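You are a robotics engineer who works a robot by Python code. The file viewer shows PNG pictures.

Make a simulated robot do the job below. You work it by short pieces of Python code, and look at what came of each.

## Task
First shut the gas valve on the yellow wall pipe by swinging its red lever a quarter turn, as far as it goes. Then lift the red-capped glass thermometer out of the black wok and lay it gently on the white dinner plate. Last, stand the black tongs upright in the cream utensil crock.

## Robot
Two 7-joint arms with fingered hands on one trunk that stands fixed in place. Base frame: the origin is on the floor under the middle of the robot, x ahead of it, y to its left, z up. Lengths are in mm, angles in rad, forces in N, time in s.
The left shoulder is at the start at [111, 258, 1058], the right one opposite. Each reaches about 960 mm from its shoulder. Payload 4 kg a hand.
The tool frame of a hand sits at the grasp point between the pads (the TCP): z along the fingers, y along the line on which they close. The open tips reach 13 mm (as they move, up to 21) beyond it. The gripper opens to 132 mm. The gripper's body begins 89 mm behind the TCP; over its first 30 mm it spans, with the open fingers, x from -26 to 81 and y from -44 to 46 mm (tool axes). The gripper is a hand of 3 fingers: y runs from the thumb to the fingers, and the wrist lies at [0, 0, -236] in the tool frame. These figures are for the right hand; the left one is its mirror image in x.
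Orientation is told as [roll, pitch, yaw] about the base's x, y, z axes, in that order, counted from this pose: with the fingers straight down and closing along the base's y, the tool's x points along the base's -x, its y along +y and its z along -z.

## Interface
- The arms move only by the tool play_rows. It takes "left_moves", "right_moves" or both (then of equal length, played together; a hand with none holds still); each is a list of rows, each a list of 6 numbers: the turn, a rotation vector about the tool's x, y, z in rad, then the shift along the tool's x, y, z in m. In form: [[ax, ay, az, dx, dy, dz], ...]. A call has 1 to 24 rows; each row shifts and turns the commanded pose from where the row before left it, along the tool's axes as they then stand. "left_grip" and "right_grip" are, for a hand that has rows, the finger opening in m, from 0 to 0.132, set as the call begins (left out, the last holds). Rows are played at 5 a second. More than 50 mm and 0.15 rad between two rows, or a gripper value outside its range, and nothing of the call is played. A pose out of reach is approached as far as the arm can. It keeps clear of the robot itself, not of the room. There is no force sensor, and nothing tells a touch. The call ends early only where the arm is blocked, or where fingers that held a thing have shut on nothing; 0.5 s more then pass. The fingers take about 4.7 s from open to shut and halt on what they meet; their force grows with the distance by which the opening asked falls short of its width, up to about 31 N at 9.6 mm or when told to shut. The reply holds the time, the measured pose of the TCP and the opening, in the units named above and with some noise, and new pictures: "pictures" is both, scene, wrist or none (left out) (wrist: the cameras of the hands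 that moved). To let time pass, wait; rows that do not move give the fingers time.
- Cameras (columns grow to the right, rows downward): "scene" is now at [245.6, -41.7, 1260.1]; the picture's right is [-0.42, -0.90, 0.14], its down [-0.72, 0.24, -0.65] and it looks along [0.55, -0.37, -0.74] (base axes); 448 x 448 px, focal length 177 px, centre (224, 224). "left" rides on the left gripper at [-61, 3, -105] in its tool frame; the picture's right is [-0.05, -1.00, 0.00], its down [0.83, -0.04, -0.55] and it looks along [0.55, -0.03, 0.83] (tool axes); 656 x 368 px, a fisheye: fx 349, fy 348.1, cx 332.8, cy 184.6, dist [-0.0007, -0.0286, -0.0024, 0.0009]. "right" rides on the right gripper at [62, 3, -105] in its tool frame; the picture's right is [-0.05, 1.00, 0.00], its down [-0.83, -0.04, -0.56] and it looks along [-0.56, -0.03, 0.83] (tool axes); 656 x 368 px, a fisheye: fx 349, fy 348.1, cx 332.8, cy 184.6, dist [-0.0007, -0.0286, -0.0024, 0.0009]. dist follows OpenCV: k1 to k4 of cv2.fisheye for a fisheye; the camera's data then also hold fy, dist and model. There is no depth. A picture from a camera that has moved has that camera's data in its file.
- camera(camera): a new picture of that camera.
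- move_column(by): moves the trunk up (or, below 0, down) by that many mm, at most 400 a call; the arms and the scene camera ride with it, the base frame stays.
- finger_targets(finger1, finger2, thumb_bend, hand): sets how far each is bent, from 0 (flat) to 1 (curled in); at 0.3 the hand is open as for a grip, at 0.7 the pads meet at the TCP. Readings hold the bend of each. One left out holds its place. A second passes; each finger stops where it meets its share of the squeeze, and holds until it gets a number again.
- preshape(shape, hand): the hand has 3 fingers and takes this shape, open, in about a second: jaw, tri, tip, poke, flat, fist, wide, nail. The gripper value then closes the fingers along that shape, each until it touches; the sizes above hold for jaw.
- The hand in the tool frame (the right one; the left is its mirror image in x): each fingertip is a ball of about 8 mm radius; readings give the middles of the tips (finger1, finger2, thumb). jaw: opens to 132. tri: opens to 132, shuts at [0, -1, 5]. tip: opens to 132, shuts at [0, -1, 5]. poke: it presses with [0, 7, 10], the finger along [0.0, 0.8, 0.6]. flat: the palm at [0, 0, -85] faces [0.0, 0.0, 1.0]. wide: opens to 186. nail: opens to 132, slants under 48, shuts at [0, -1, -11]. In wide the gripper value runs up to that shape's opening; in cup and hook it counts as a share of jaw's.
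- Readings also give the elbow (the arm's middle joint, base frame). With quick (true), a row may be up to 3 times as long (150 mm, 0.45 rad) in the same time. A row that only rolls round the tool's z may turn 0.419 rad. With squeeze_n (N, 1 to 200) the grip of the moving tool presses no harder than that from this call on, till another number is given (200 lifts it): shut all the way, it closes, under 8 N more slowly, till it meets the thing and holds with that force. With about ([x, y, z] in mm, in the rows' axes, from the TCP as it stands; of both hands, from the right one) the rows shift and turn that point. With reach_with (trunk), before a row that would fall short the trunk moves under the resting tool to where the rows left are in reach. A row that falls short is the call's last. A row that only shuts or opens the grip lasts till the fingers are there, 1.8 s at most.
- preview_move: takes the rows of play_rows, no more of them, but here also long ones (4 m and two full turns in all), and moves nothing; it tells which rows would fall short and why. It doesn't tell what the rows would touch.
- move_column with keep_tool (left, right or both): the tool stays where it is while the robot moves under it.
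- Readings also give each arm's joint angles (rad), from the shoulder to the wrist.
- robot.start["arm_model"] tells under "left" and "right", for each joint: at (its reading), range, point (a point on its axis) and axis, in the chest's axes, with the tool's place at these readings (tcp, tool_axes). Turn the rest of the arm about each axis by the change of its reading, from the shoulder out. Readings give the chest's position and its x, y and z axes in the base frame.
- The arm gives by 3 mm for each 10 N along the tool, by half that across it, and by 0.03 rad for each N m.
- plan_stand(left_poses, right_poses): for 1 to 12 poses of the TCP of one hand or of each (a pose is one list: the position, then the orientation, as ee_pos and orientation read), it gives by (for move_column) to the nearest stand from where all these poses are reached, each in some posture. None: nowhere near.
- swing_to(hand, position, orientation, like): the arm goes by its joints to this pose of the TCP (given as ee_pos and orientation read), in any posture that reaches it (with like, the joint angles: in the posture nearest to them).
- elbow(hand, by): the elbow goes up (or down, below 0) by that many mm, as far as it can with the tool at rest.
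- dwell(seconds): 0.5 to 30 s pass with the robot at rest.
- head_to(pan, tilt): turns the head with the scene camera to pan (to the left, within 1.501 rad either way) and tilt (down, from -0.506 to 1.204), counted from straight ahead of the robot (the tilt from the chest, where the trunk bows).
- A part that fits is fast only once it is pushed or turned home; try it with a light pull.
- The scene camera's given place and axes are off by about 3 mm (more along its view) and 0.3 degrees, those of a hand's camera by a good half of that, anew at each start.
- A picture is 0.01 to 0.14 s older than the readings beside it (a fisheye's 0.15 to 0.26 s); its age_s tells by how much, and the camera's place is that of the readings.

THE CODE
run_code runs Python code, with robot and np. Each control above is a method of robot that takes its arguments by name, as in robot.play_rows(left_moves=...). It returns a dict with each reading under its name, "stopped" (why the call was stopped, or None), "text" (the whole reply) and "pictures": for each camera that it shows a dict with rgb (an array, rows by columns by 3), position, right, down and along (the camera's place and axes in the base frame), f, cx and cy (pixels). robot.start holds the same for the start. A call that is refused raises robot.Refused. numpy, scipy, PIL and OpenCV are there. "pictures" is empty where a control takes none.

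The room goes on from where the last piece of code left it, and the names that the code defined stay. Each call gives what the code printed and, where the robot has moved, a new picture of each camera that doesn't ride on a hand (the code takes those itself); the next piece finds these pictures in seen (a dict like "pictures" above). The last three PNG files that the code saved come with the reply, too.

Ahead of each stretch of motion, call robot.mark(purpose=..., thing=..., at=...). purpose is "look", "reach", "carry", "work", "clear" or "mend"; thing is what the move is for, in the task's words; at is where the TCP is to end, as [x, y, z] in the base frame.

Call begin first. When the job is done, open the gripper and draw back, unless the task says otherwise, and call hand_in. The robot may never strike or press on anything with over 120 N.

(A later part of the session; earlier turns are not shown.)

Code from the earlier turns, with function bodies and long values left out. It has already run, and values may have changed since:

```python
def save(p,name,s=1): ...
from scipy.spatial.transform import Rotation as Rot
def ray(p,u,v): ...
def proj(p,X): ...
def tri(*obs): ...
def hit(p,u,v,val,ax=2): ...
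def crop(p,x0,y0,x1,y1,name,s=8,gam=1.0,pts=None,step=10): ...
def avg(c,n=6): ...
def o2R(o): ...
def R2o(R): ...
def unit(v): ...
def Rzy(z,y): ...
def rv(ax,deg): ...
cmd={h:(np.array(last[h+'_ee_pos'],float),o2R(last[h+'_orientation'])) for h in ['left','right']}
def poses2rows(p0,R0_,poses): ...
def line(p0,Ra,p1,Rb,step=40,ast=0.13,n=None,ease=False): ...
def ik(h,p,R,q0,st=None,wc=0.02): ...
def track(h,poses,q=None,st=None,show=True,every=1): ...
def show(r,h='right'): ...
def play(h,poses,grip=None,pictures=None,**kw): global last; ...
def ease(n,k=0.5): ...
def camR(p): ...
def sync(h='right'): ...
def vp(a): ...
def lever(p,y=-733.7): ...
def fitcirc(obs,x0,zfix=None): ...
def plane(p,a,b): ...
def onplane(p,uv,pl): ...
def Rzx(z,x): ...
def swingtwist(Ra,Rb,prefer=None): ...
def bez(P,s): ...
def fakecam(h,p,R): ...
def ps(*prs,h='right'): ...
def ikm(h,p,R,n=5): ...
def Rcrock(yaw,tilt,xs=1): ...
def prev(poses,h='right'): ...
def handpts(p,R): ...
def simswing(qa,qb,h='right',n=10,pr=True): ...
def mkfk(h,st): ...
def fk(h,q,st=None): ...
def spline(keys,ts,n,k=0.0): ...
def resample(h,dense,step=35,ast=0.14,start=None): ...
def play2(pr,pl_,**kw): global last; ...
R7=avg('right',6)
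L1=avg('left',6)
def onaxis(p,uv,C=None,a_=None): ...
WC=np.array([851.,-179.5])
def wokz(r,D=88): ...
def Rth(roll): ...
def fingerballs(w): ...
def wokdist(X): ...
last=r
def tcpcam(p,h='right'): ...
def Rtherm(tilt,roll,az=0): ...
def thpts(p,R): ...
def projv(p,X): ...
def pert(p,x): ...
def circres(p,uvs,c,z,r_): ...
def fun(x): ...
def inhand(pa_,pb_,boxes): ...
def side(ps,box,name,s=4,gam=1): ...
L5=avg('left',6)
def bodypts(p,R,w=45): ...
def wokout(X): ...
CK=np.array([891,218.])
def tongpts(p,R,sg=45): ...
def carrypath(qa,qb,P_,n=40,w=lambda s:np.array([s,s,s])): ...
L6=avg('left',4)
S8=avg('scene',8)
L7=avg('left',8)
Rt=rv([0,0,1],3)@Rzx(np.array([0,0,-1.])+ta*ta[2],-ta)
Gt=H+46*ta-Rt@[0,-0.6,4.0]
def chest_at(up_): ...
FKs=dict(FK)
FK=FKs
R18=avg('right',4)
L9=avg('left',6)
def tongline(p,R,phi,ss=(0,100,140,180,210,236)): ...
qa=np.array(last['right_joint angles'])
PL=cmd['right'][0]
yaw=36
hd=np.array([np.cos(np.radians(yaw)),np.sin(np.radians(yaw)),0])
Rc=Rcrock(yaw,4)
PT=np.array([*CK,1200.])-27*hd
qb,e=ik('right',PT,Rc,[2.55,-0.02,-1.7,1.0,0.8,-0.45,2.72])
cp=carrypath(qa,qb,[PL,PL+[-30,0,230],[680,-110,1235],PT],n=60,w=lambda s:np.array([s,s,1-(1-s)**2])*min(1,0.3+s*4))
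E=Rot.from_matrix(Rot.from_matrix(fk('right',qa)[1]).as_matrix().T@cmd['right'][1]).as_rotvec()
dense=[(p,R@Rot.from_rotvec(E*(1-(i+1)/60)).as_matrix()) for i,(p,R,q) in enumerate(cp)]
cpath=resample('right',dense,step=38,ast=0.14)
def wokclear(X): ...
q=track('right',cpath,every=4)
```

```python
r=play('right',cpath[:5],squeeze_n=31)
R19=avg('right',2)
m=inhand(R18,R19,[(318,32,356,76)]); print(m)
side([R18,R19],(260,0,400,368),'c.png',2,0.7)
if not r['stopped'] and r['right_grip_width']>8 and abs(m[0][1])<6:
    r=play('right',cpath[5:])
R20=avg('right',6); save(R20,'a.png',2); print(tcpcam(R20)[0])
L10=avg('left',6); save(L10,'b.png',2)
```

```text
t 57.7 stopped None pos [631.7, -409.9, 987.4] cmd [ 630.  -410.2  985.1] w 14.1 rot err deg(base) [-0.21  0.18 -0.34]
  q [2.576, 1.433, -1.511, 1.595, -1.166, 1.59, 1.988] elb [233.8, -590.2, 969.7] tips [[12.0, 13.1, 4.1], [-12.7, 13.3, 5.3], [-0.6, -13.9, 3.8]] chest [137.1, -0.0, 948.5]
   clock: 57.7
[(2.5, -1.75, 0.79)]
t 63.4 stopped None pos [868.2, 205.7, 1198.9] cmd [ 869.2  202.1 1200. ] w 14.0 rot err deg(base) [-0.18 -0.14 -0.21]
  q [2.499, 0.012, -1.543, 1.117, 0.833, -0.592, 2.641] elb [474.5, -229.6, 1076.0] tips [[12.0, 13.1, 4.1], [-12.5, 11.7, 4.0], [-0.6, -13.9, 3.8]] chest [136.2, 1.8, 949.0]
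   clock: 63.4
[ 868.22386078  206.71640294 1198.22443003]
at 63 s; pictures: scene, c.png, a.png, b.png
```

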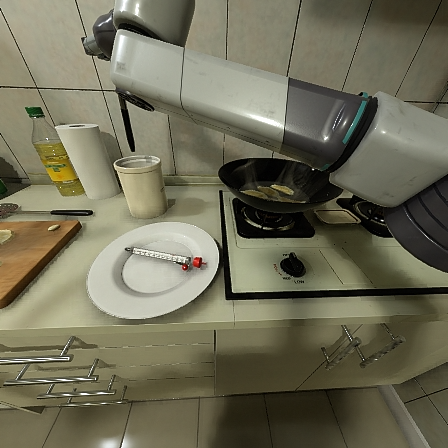

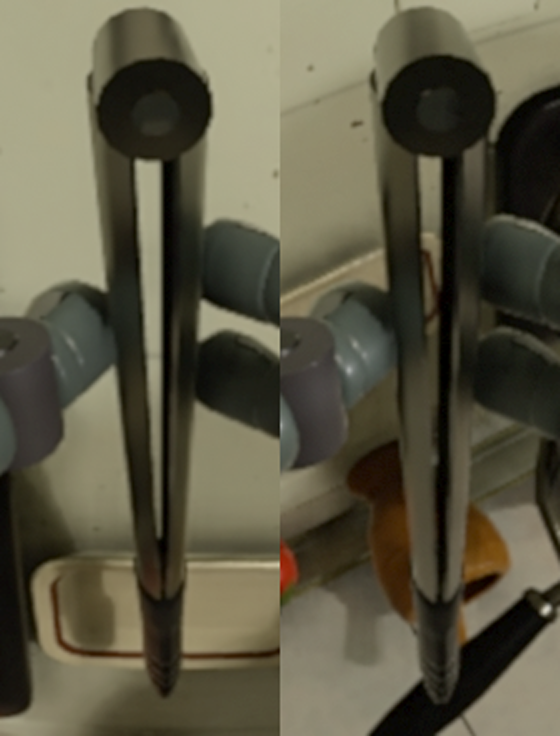

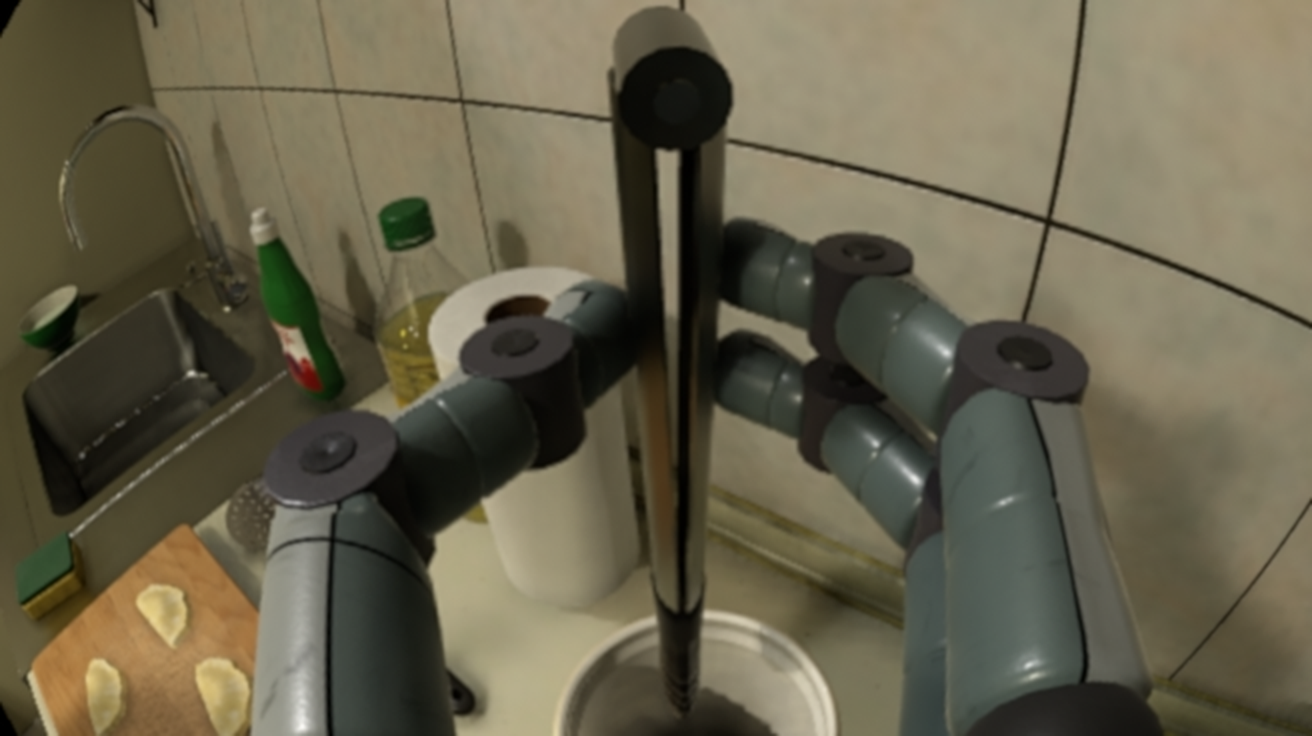

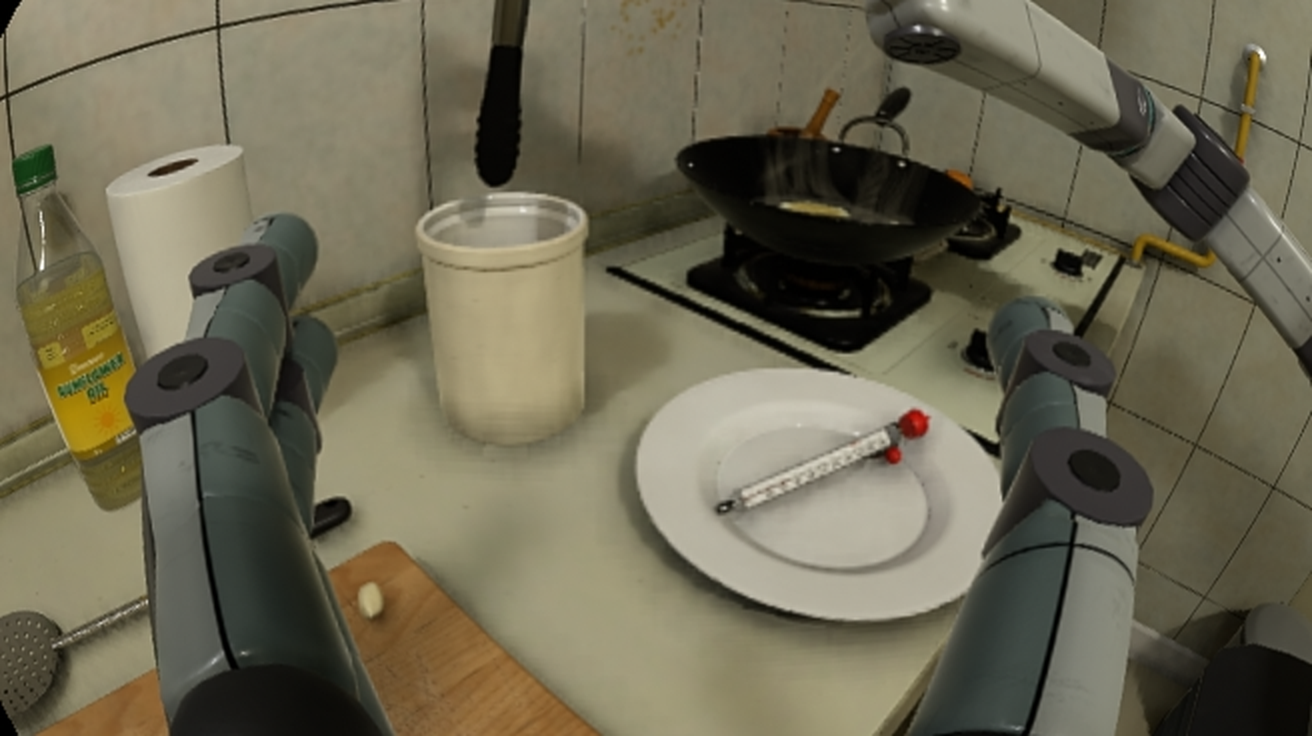

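```python
S9=avg('scene',8)
crop(S9,100,85,180,225,'a.png',7,0.9)
crop(L10,195,0,305,145,'b.png',7,0.9)
crop(R20,265,280,435,368,'c.png',7,0.8)
tip=tri((L10,247,92.5),(S9,133,151.5)); print(tip,tri((L10,247,92.5),(R20,341,353)))
p,R=tcpcam(R20); print(R.T@(tip[0]-p))
print(fitcirc([(R20,[(277,365),(300,321),(355,305.3),(400,323.5),(418.5,365)]),(L10,[(208,114),(255,96),(293,108),(245,126.5)]),(S9,[(112.3,163.5),(145,154),(160,158.5),(128,168.5)])],[891,218,979,62]))
```

```text
(array([ 890.,  222., 1006.]), [0.5, 0.5]) (array([ 883.7,  222.4, 1006.6]), [3.5, 3.5])
[-189.86418571   -0.35971123   40.11834584]
(array([886.9, 217.6, 979.9,  61.2]), np.float64(1.41), np.float64(0.77))
at 63 s; pictures: a.png, b.png, c.png
```

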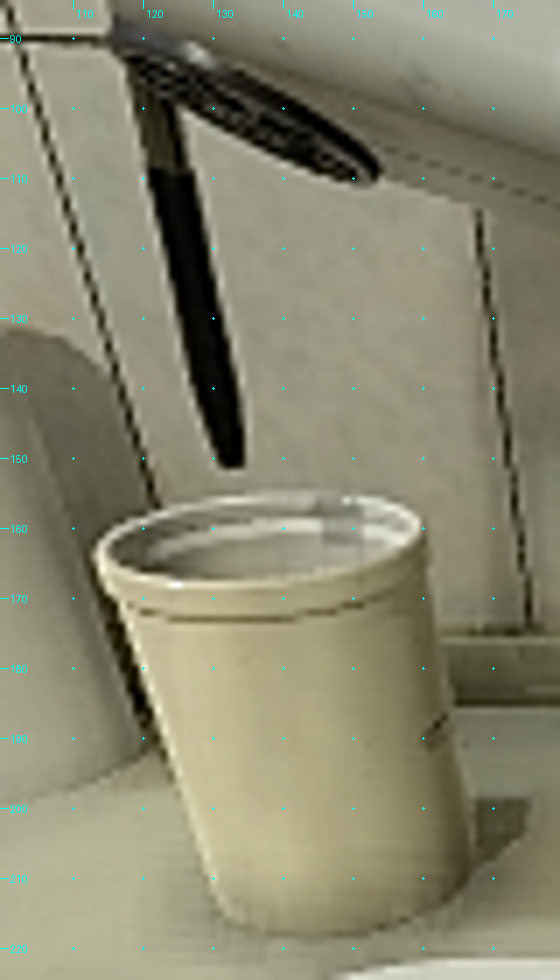

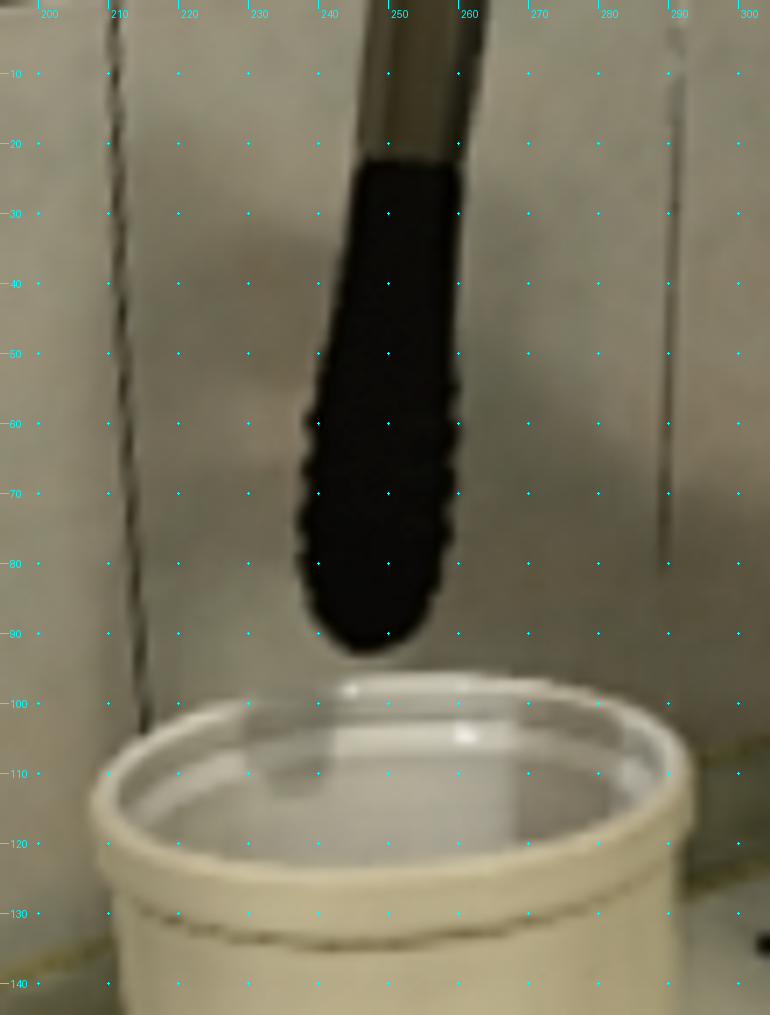

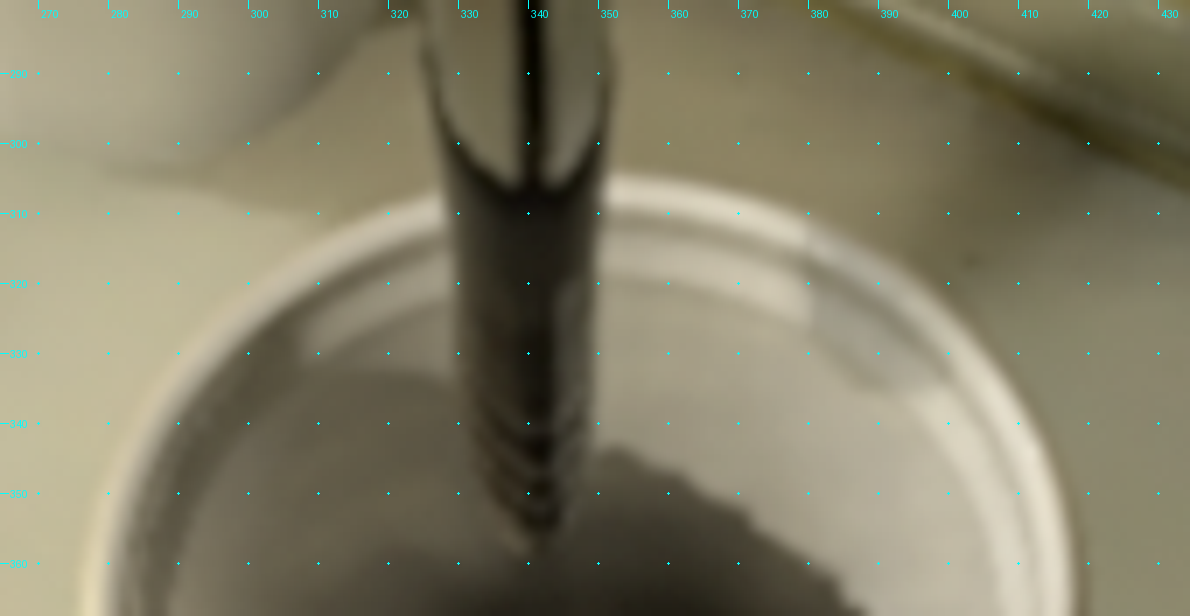

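```python
cmd['right']=(np.array([868.5,205.0,1199.0]),cmd['right'][1])
CK=np.array([887.5,217.6]); TIP=np.array([-190,0,37.])
tip0=cmd['right'][0]+cmd['right'][1]@TIP; tip1=np.array([*CK,834.])+13*hd; print(tip0,tip1)
def cpose(s):
    R=Rcrock(yaw,4+15*s**1.3); return (tip0+(tip1-tip0)*s-R@TIP,R)
path=[cpose(s) for s in (0.05,0.15,0.28,0.42,0.56,0.69,0.8,0.89,0.95,0.985,1)]
print(prev(path)); track('right',path,every=5)
robot.mark(purpose='carry',thing='black tongs',at=path[-1][0].tolist())
if 'every' in prev(path):
    r=play('right',path)
    R21=avg('right',8); save(R21,'a.png',2); print(tcpcam(R21)[0],inhand(R20,R21,[(318,28,356,70)]))
    L11=avg('left',6); crop(L11,170,0,400,235,'b.png',4,0.9,step=20)
    crop(R21,220,200,470,368,'c.png',5,0.55,step=20)
```

```text
[ 887.63872359  218.90460778 1006.88188232] [898.01722093 225.24120828 834.        ]
every row is in reach
0 [ 870.  206. 1190.] [ 2.47  0.01 -1.51  1.11  0.81 -0.6   2.62] 0.0 elb [ 482. -227. 1061.]
5 [ 901.  228. 1081.] [ 2.32 -0.08 -1.48  1.01  0.86 -0.64  2.46] 0.0 elb [ 494. -196. 1013.]
10 [ 920.  241. 1026.] [ 2.27 -0.18 -1.49  0.85  0.99 -0.65  2.31] 0.0 elb [ 490. -163.  998.]
t 65.8 stopped None pos [921.7, 238.9, 1026.3] cmd [ 919.8  241.  1025.7] w 14.0 rot err deg(base) [-0.13 -0.23 -0.23]
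  q [2.356, -0.157, -1.651, 0.888, 1.08, -0.583, 2.407] elb [482.7, -173.6, 1022.7] tips [[12.0, 13.1, 4.1], [-12.5, 11.7, 4.0], [-0.6, -13.9, 3.8]] chest [136.5, 2.1, 948.5]
   clock: 65.8
[ 923.20444112  240.58745525 1024.47490553] [(-0.25, 0.25, 0.73)]
at 66 s; pictures: scene, a.png, b.png, c.png
```

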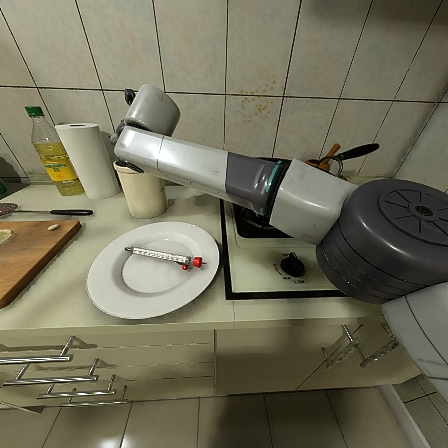

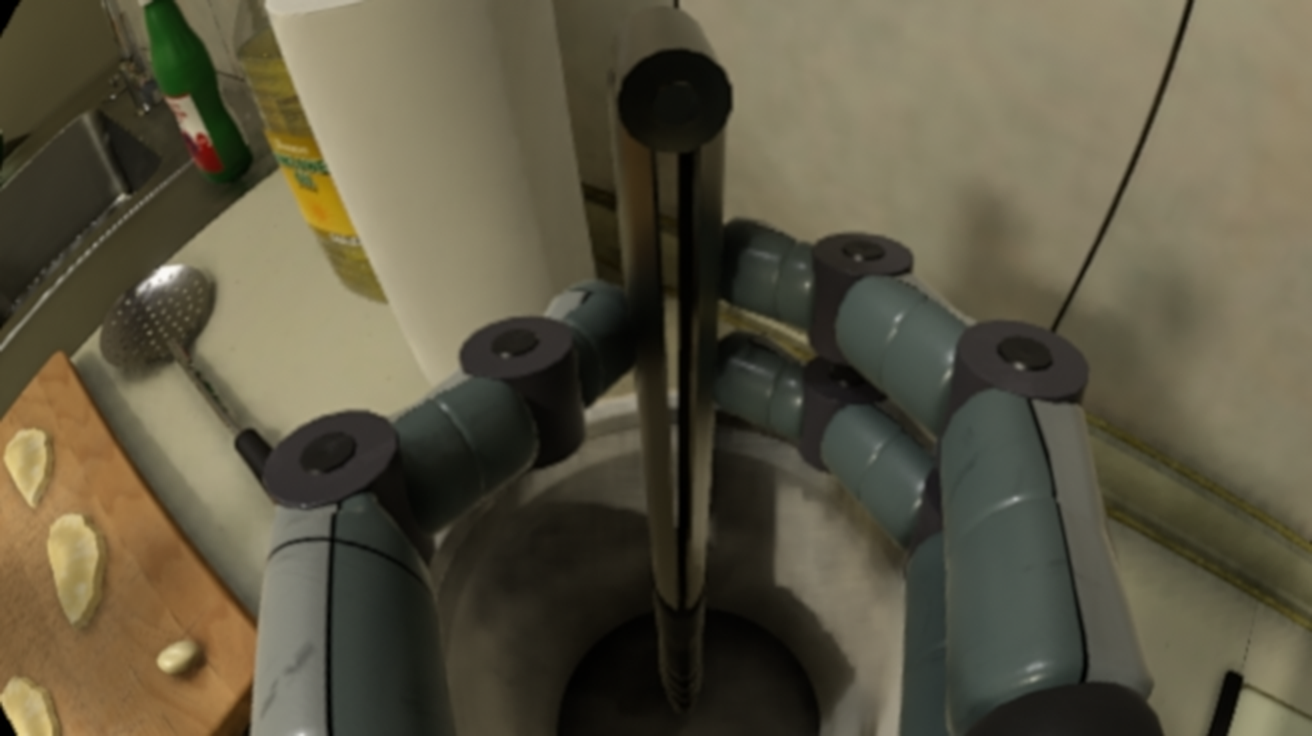

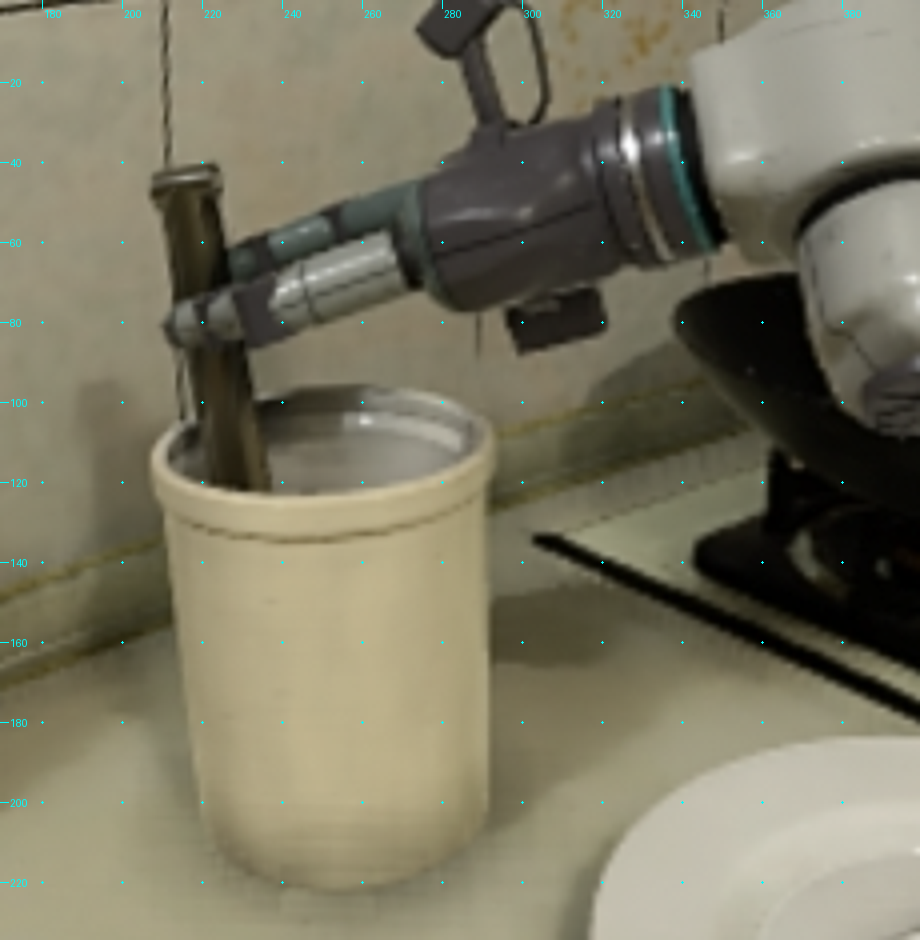

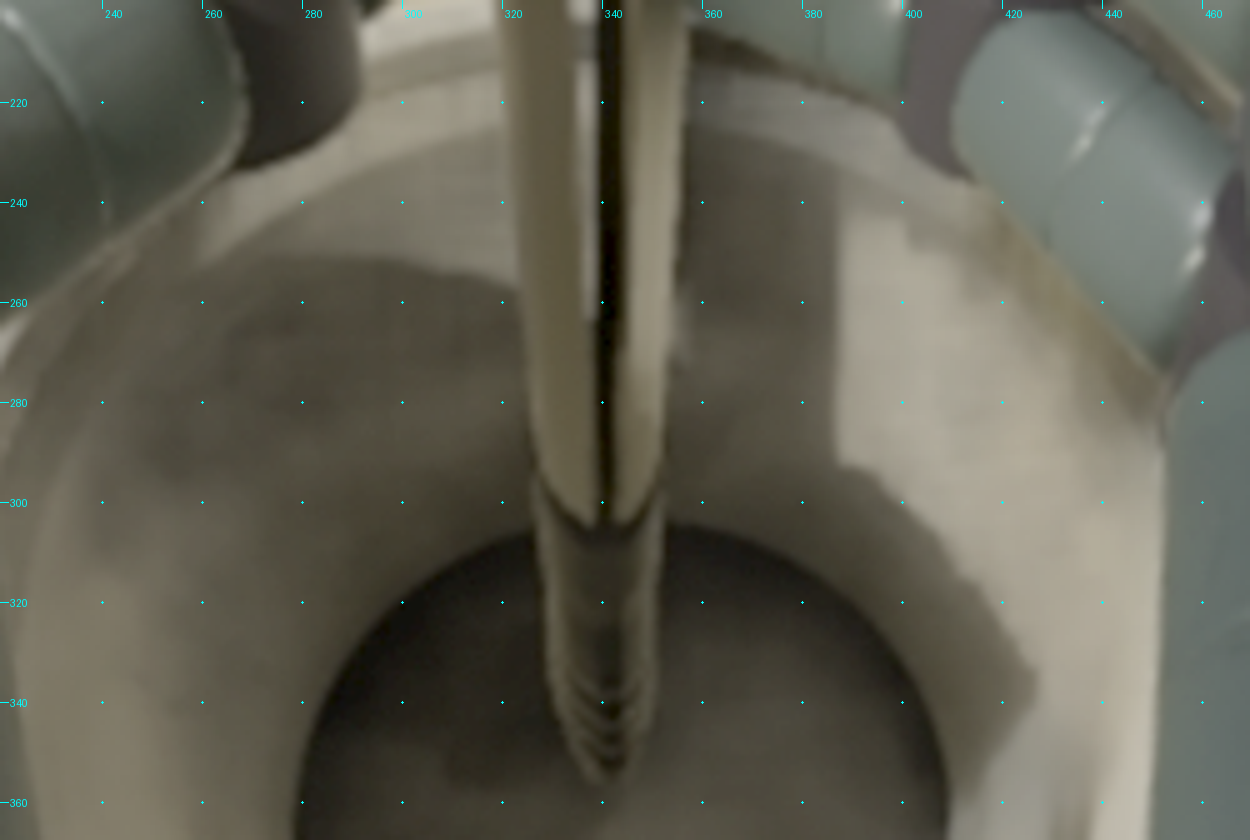

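```python
fl_=[(R21,[(278.3,365),(284,335),(300,316),(320,306.3),(360,304.7),(380,311),(400,328),(409.3,360)])]
for z in (822,828,834): print(z,fitcirc(fl_,[888,218,z,50],zfix=z))
print(fitcirc([(R21,[(260,252),(280,238),(318,225),(360,225),(387,232),(230,293),(222,340)])],[888,218,970,50],zfix=970))
pD,RD=cmd['right']
r=play('right',[(pD+[0,0,-d]+hd*d*0.35,RD) for d in (2,4,5.5,7)])
R22=avg('right',6); print(tcpcam(R22)[0],inhand(R21,R22,[(318,28,356,70),(328,295,352,350)]))
side([R21,R22],(230,0,450,368),'a.png',3,0.6)
L12=avg('left',6); side([L11,L12],(190,20,330,235),'b.png',4)
print(inhand(L11,L12,[(205,36,228,56),(236,60,280,84),(210,110,290,140)]))
```

```text
822 (array([891.7, 219.6, 822. ,  54.8]), np.float64(1.54), np.float64(0.94))
828 (array([891.1, 219. , 828.1,  53.7]), np.float64(1.54), np.float64(0.94))
834 (array([890.5, 218.4, 824.5,  52.6]), np.float64(1.54), np.float64(0.94))
(array([888.4, 217.2, 972.6,  51.1]), np.float64(0.39), np.float64(0.21))
t 66.8 stopped None pos [923.0, 240.7, 1021.5] cmd [ 921.7  242.5 1018.7] w 14.1 rot err deg(base) [-0.16  0.25 -0.16]
  q [2.347, -0.171, -1.646, 0.864, 1.094, -0.579, 2.384] elb [482.9, -166.5, 1021.3] tips [[12.0, 13.1, 4.1], [-12.5, 11.7, 4.0], [-0.6, -13.9, 3.8]] chest [135.7, 2.0, 948.9]
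   clock: 66.8
[ 923.77320851  241.68983212 1020.81968522] [(0.25, -1.0, 0.98), (-0.25, 0.75, 0.98)]
[(-2.5, 3.5, 0.93), (-2.75, 3.75, 0.98), (-0.75, 0.5, 0.98)]
at 67 s; pictures: scene, a.png, b.png
```

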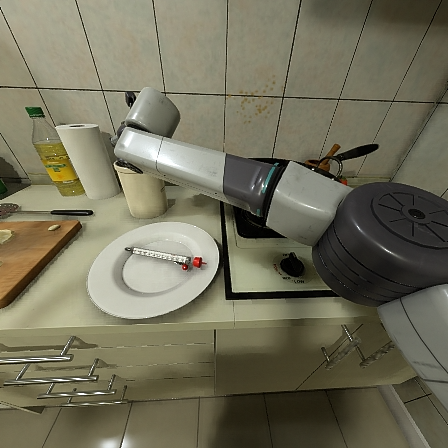

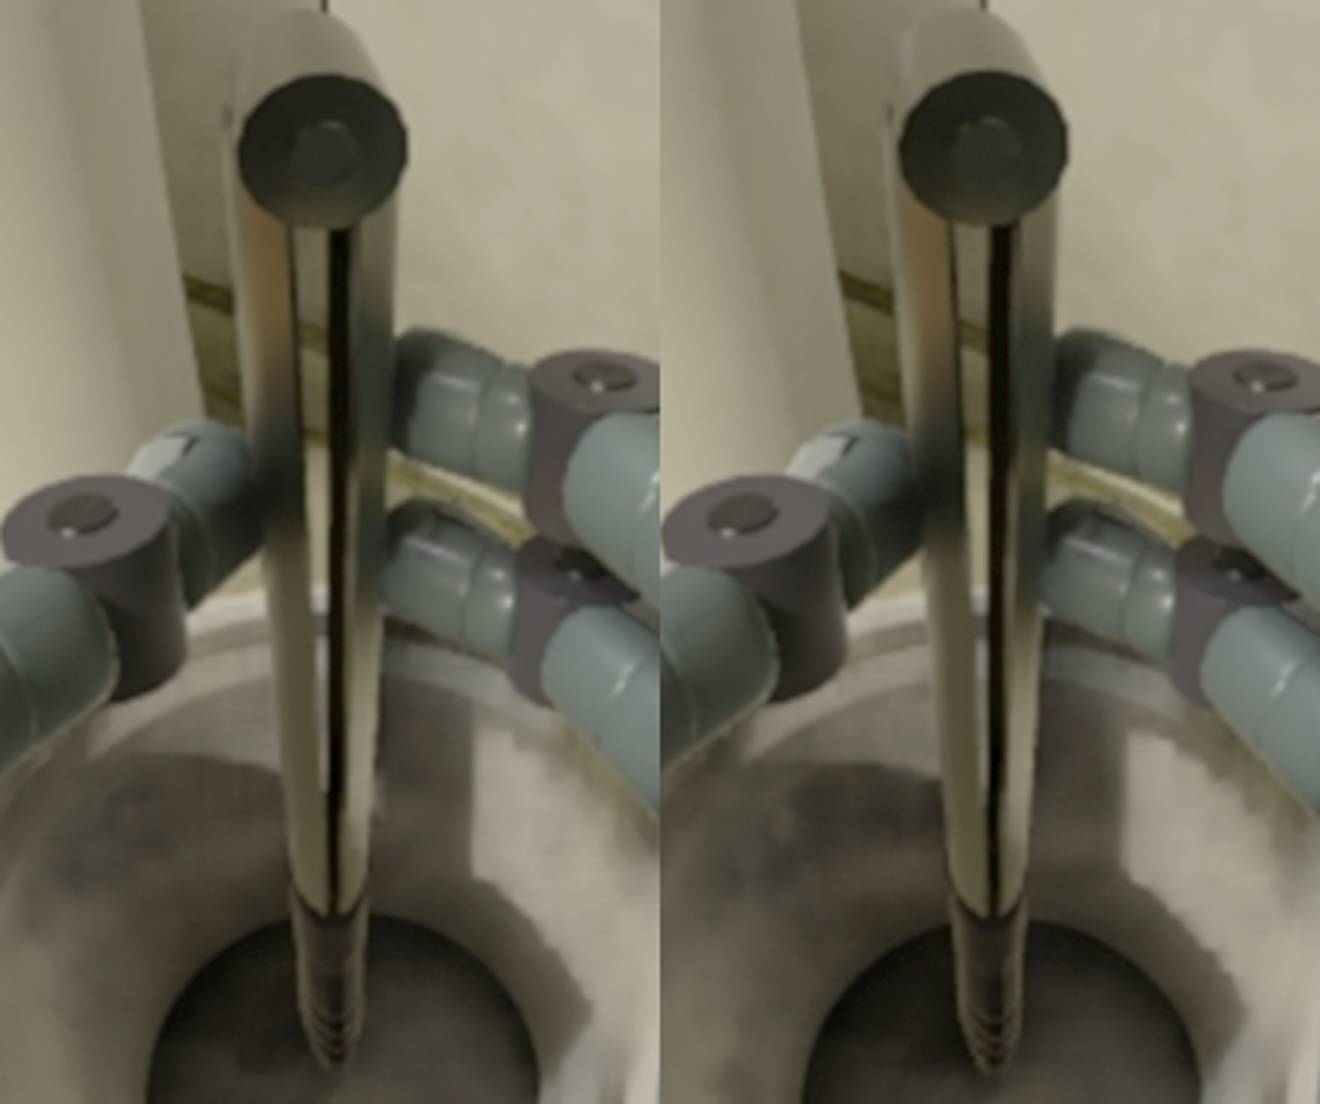

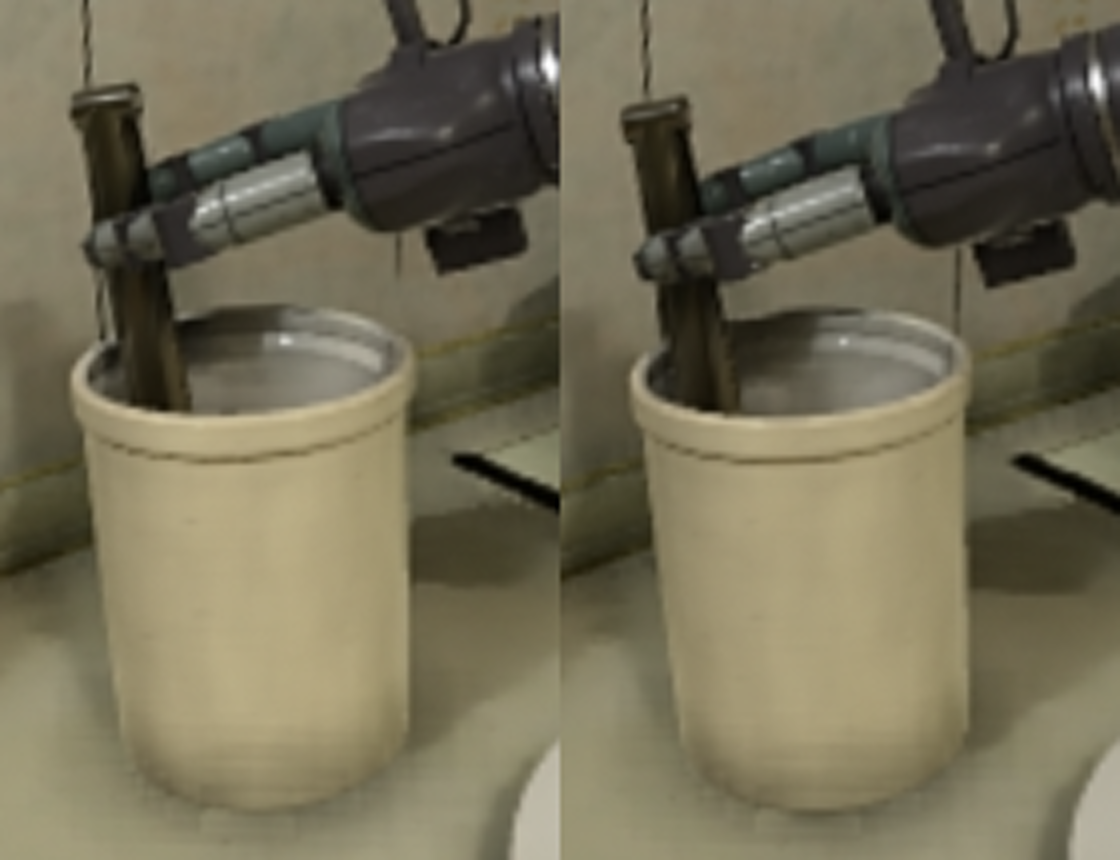

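```python
pE,RE=cmd['right']; pE=pE+[0,0,2]
end=pE-170*RE[:,2]+[0,-15,20]
back=[(bez([pE,pE-80*RE[:,2],end],s),RE) for s in (0.06,0.18,0.35,0.55,0.75,0.91,1)]
print(prev(back)); track('right',back,every=6)
robot.mark(purpose='clear',thing='black tongs',at=end.tolist())
r=play('right',[(pE,RE)]*8,grip=62)
R23=avg('right',3); save(R23,'c.png',1.5)
if r['right_grip_width']>45 and 'every' in prev(back):
    r=play('right',back)
R24=avg('right',6); save(R24,'a.png',2)
L13=avg('left',6); save(L13,'b.png',2)
```

```text
every row is in reach
0 [ 914.  237. 1024.] [ 2.34 -0.14 -1.63  0.93  1.05 -0.6   2.42] 0.0 elb [ 490. -178. 1016.]
6 [ 792.  133. 1096.] [ 2.36  0.32 -1.4   1.66  0.92 -0.94  2.57] 0.0 elb [ 486. -332. 1030.]
t 69.2 stopped None pos [923.6, 239.6, 1020.1] cmd [ 921.7  242.5 1020.7] w 62.6 rot err deg(base) [-0.15  0.33 -0.11]
  q [2.347, -0.168, -1.646, 0.869, 1.094, -0.583, 2.388] elb [484.5, -168.7, 1020.6] tips [[12.0, 38.9, 4.8], [-12.4, 39.4, 5.1], [-0.4, -40.0, 3.6]] chest [136.4, 2.0, 948.5]
   clock: 69.2
t 71.5 stopped None pos [794.2, 127.7, 1096.3] cmd [ 791.7  133.  1096. ] w 62.6 rot err deg(base) [-0.19  0.3  -0.22]
  q [2.512, 0.349, -1.567, 1.677, 0.997, -0.84, 2.662] elb [462.6, -341.6, 1073.0] tips [[12.0, 38.9, 4.8], [-12.4, 39.4, 5.1], [-0.4, -40.0, 3.6]] chest [136.2, 1.4, 948.5]
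   clock: 71.5
at 72 s; pictures: scene, c.png, a.png, b.png
```

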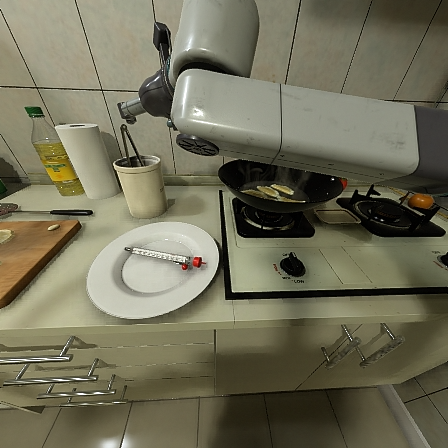

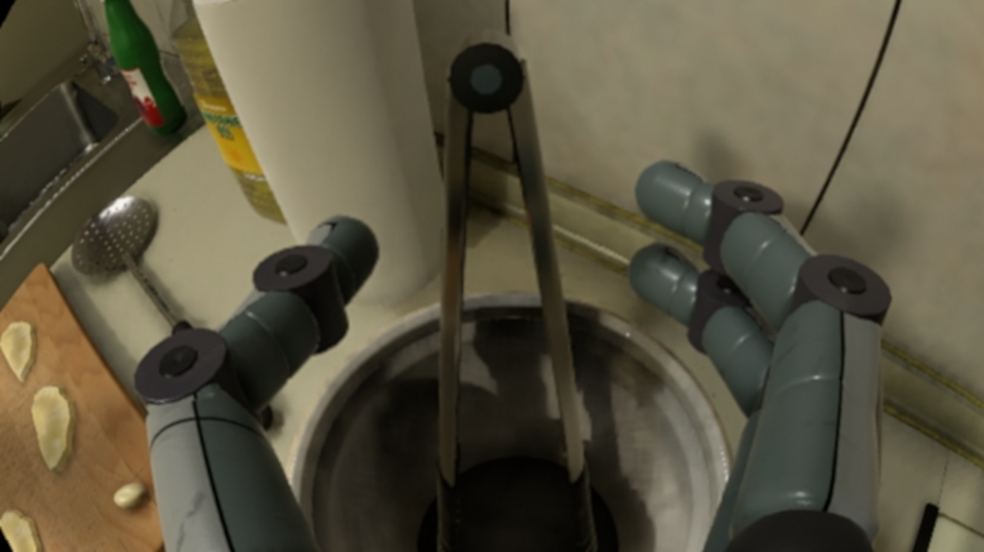

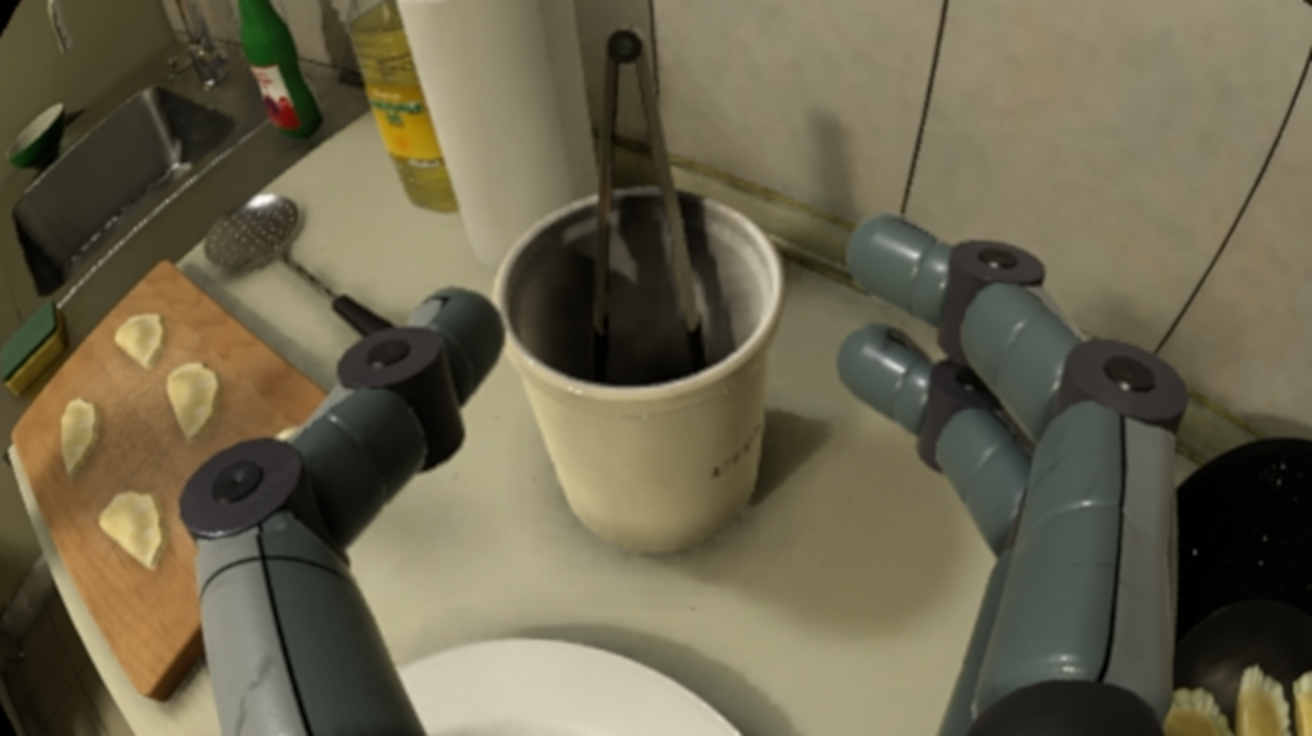

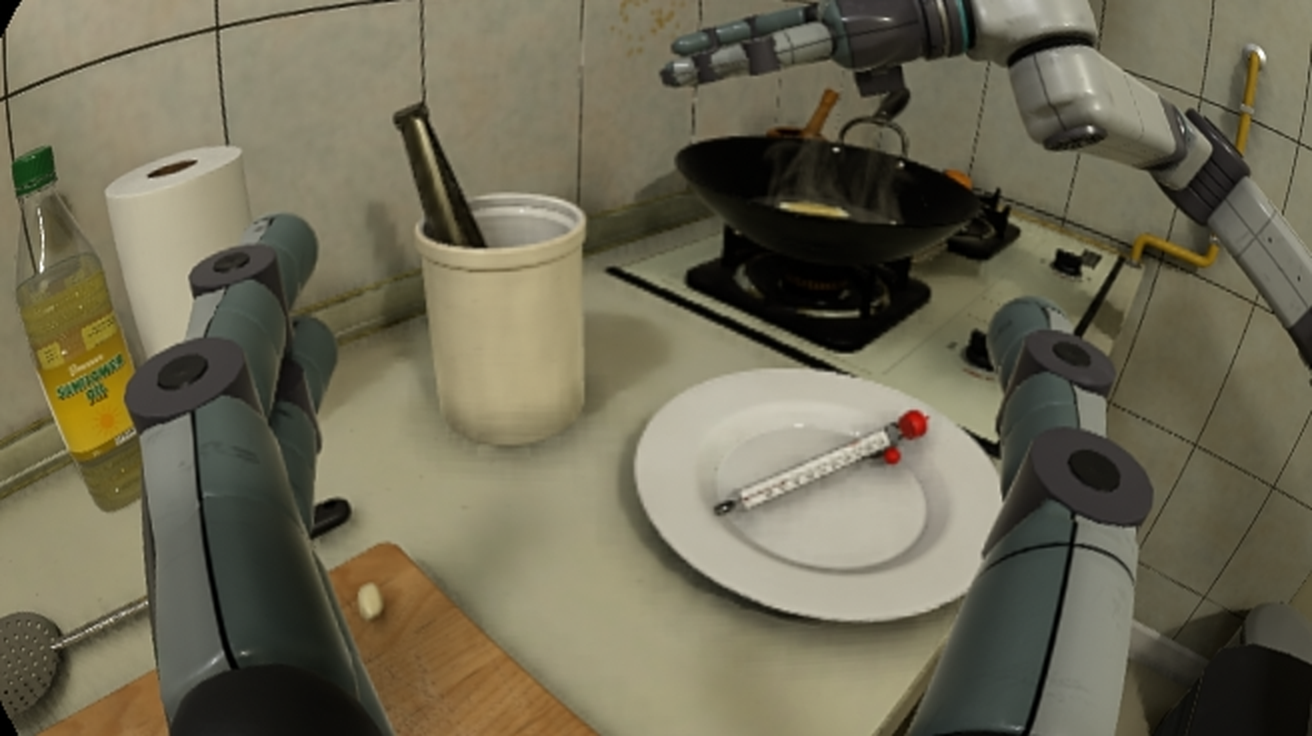

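```python
S10=avg('scene',8)
crop(L13,180,35,310,145,'a.png',8,0.7)
crop(S10,100,110,180,225,'b.png',8,0.8)
crop(R24,240,5,400,210,'c.png',5,0.55,step=20)
hg=tri((L13,205,56.5),(R24,312,22)); print(hg)
plT=plane(R24,(312,22),(323,165))
m=onplane(L13,(228.5,121),plT); print(m); d=hg[0]-m; print('tilt',np.degrees(np.arccos(d[2]/np.linalg.norm(d))), 'tip',hg[0]-238*unit(d))
```

```text
(array([ 942.8,  256.5, 1057.1]), [1.6, 1.6])
[918.  238.8 959.9]
tilt 17.404226666771315 tip [884.855783   215.14465157 829.99605271]
at 72 s; pictures: a.png, b.png, c.png
```

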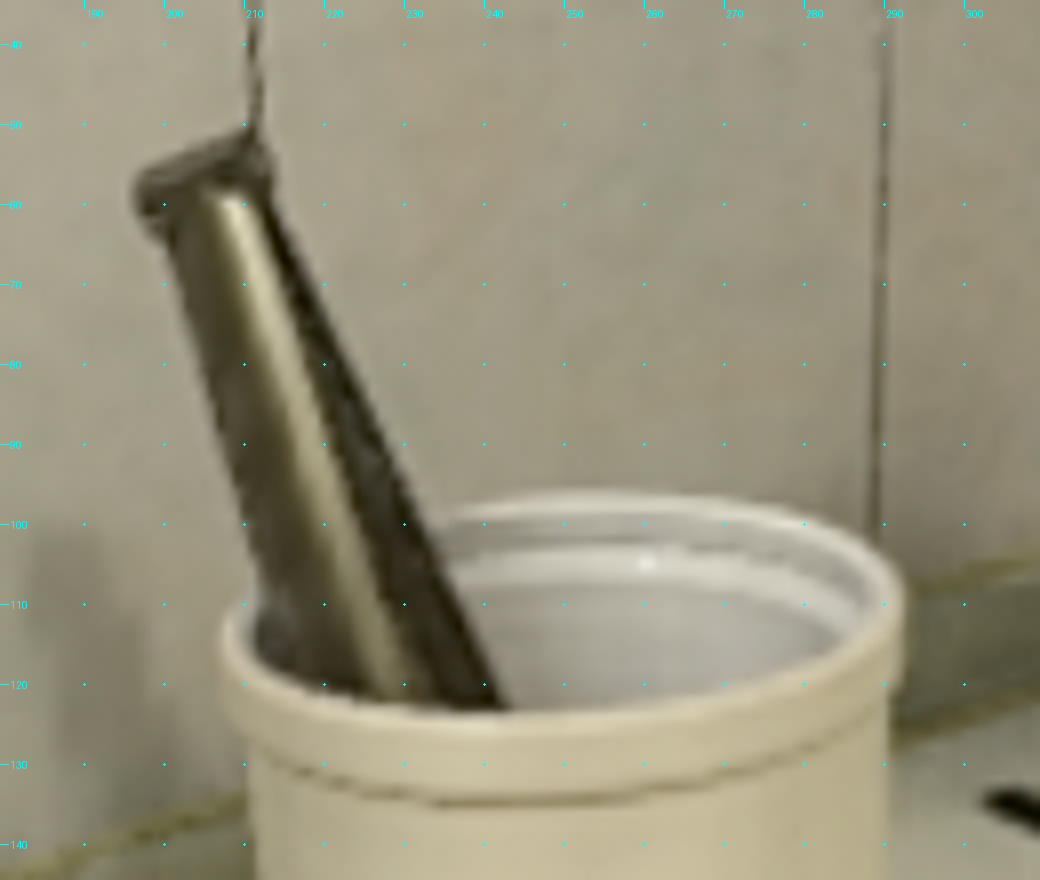

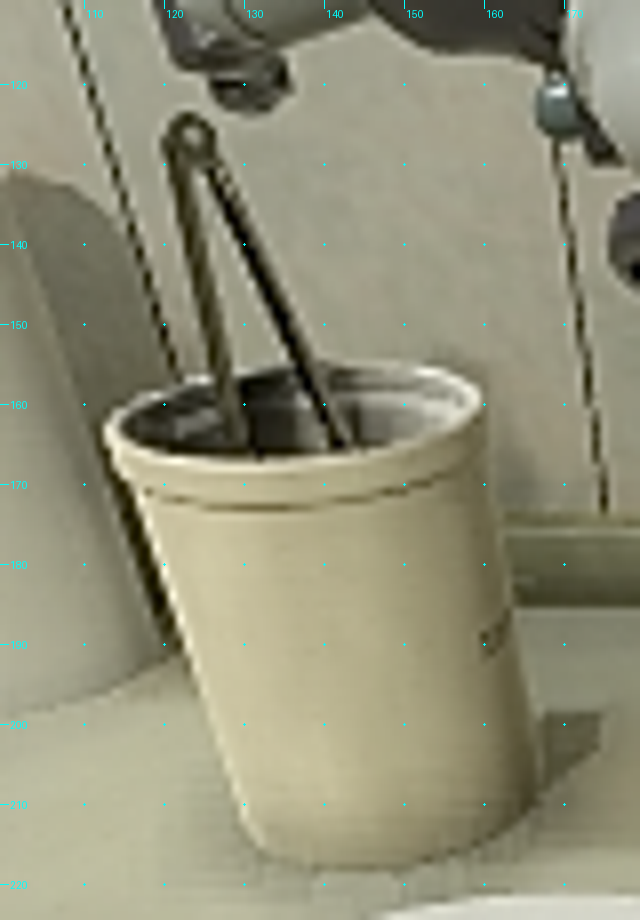

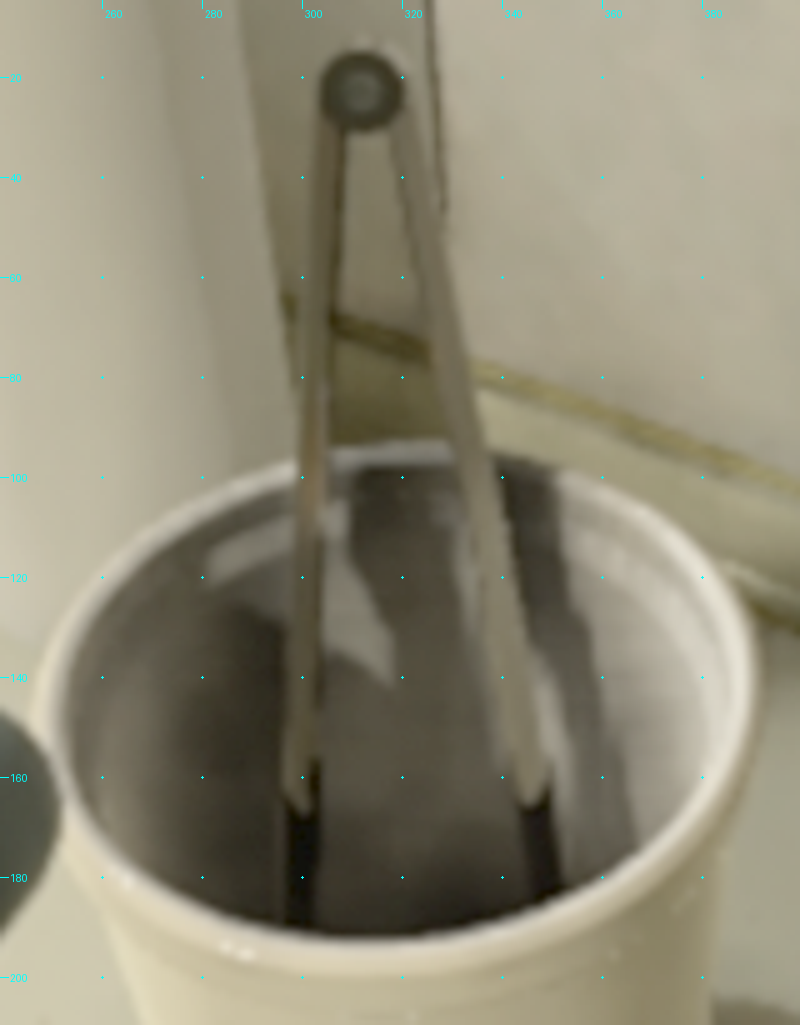

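```python
L14=avg('left',4)
side([L1,L5,L6,L7,L9,L10,L12,L14],(590,10,656,150),'a.png',3,0.7)
print(inhand(L13,L14,[(192,46,220,70),(440,200,470,235)]))
```

```text
[(0.0, 0.0, 1.0), (0.0, 0.0, 1.0)]
at 72 s; pictures: a.png
```

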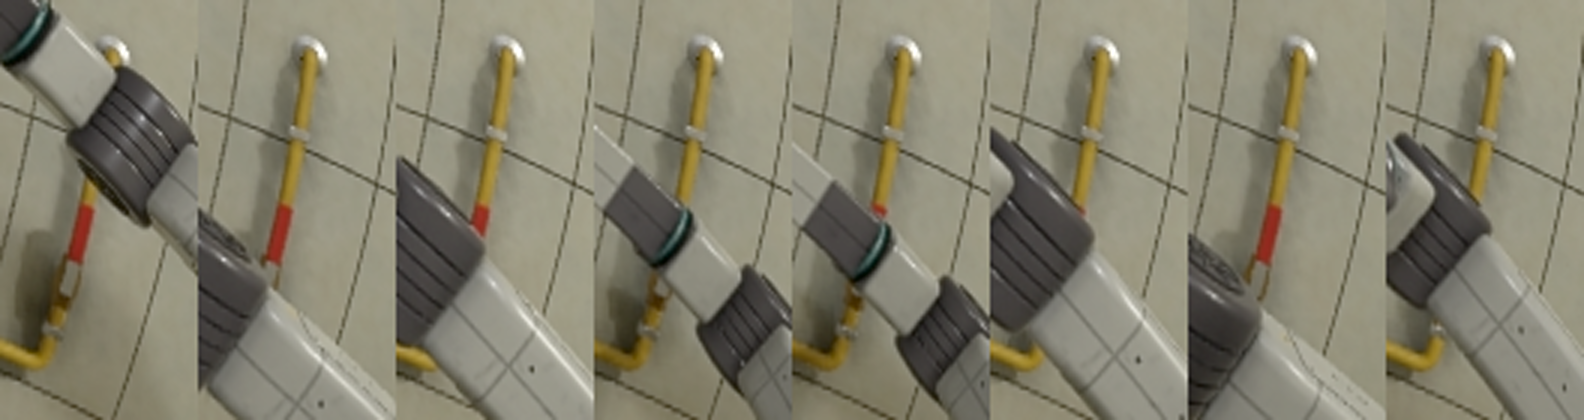

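Request:
hand_in()

```text
Handed in.
```

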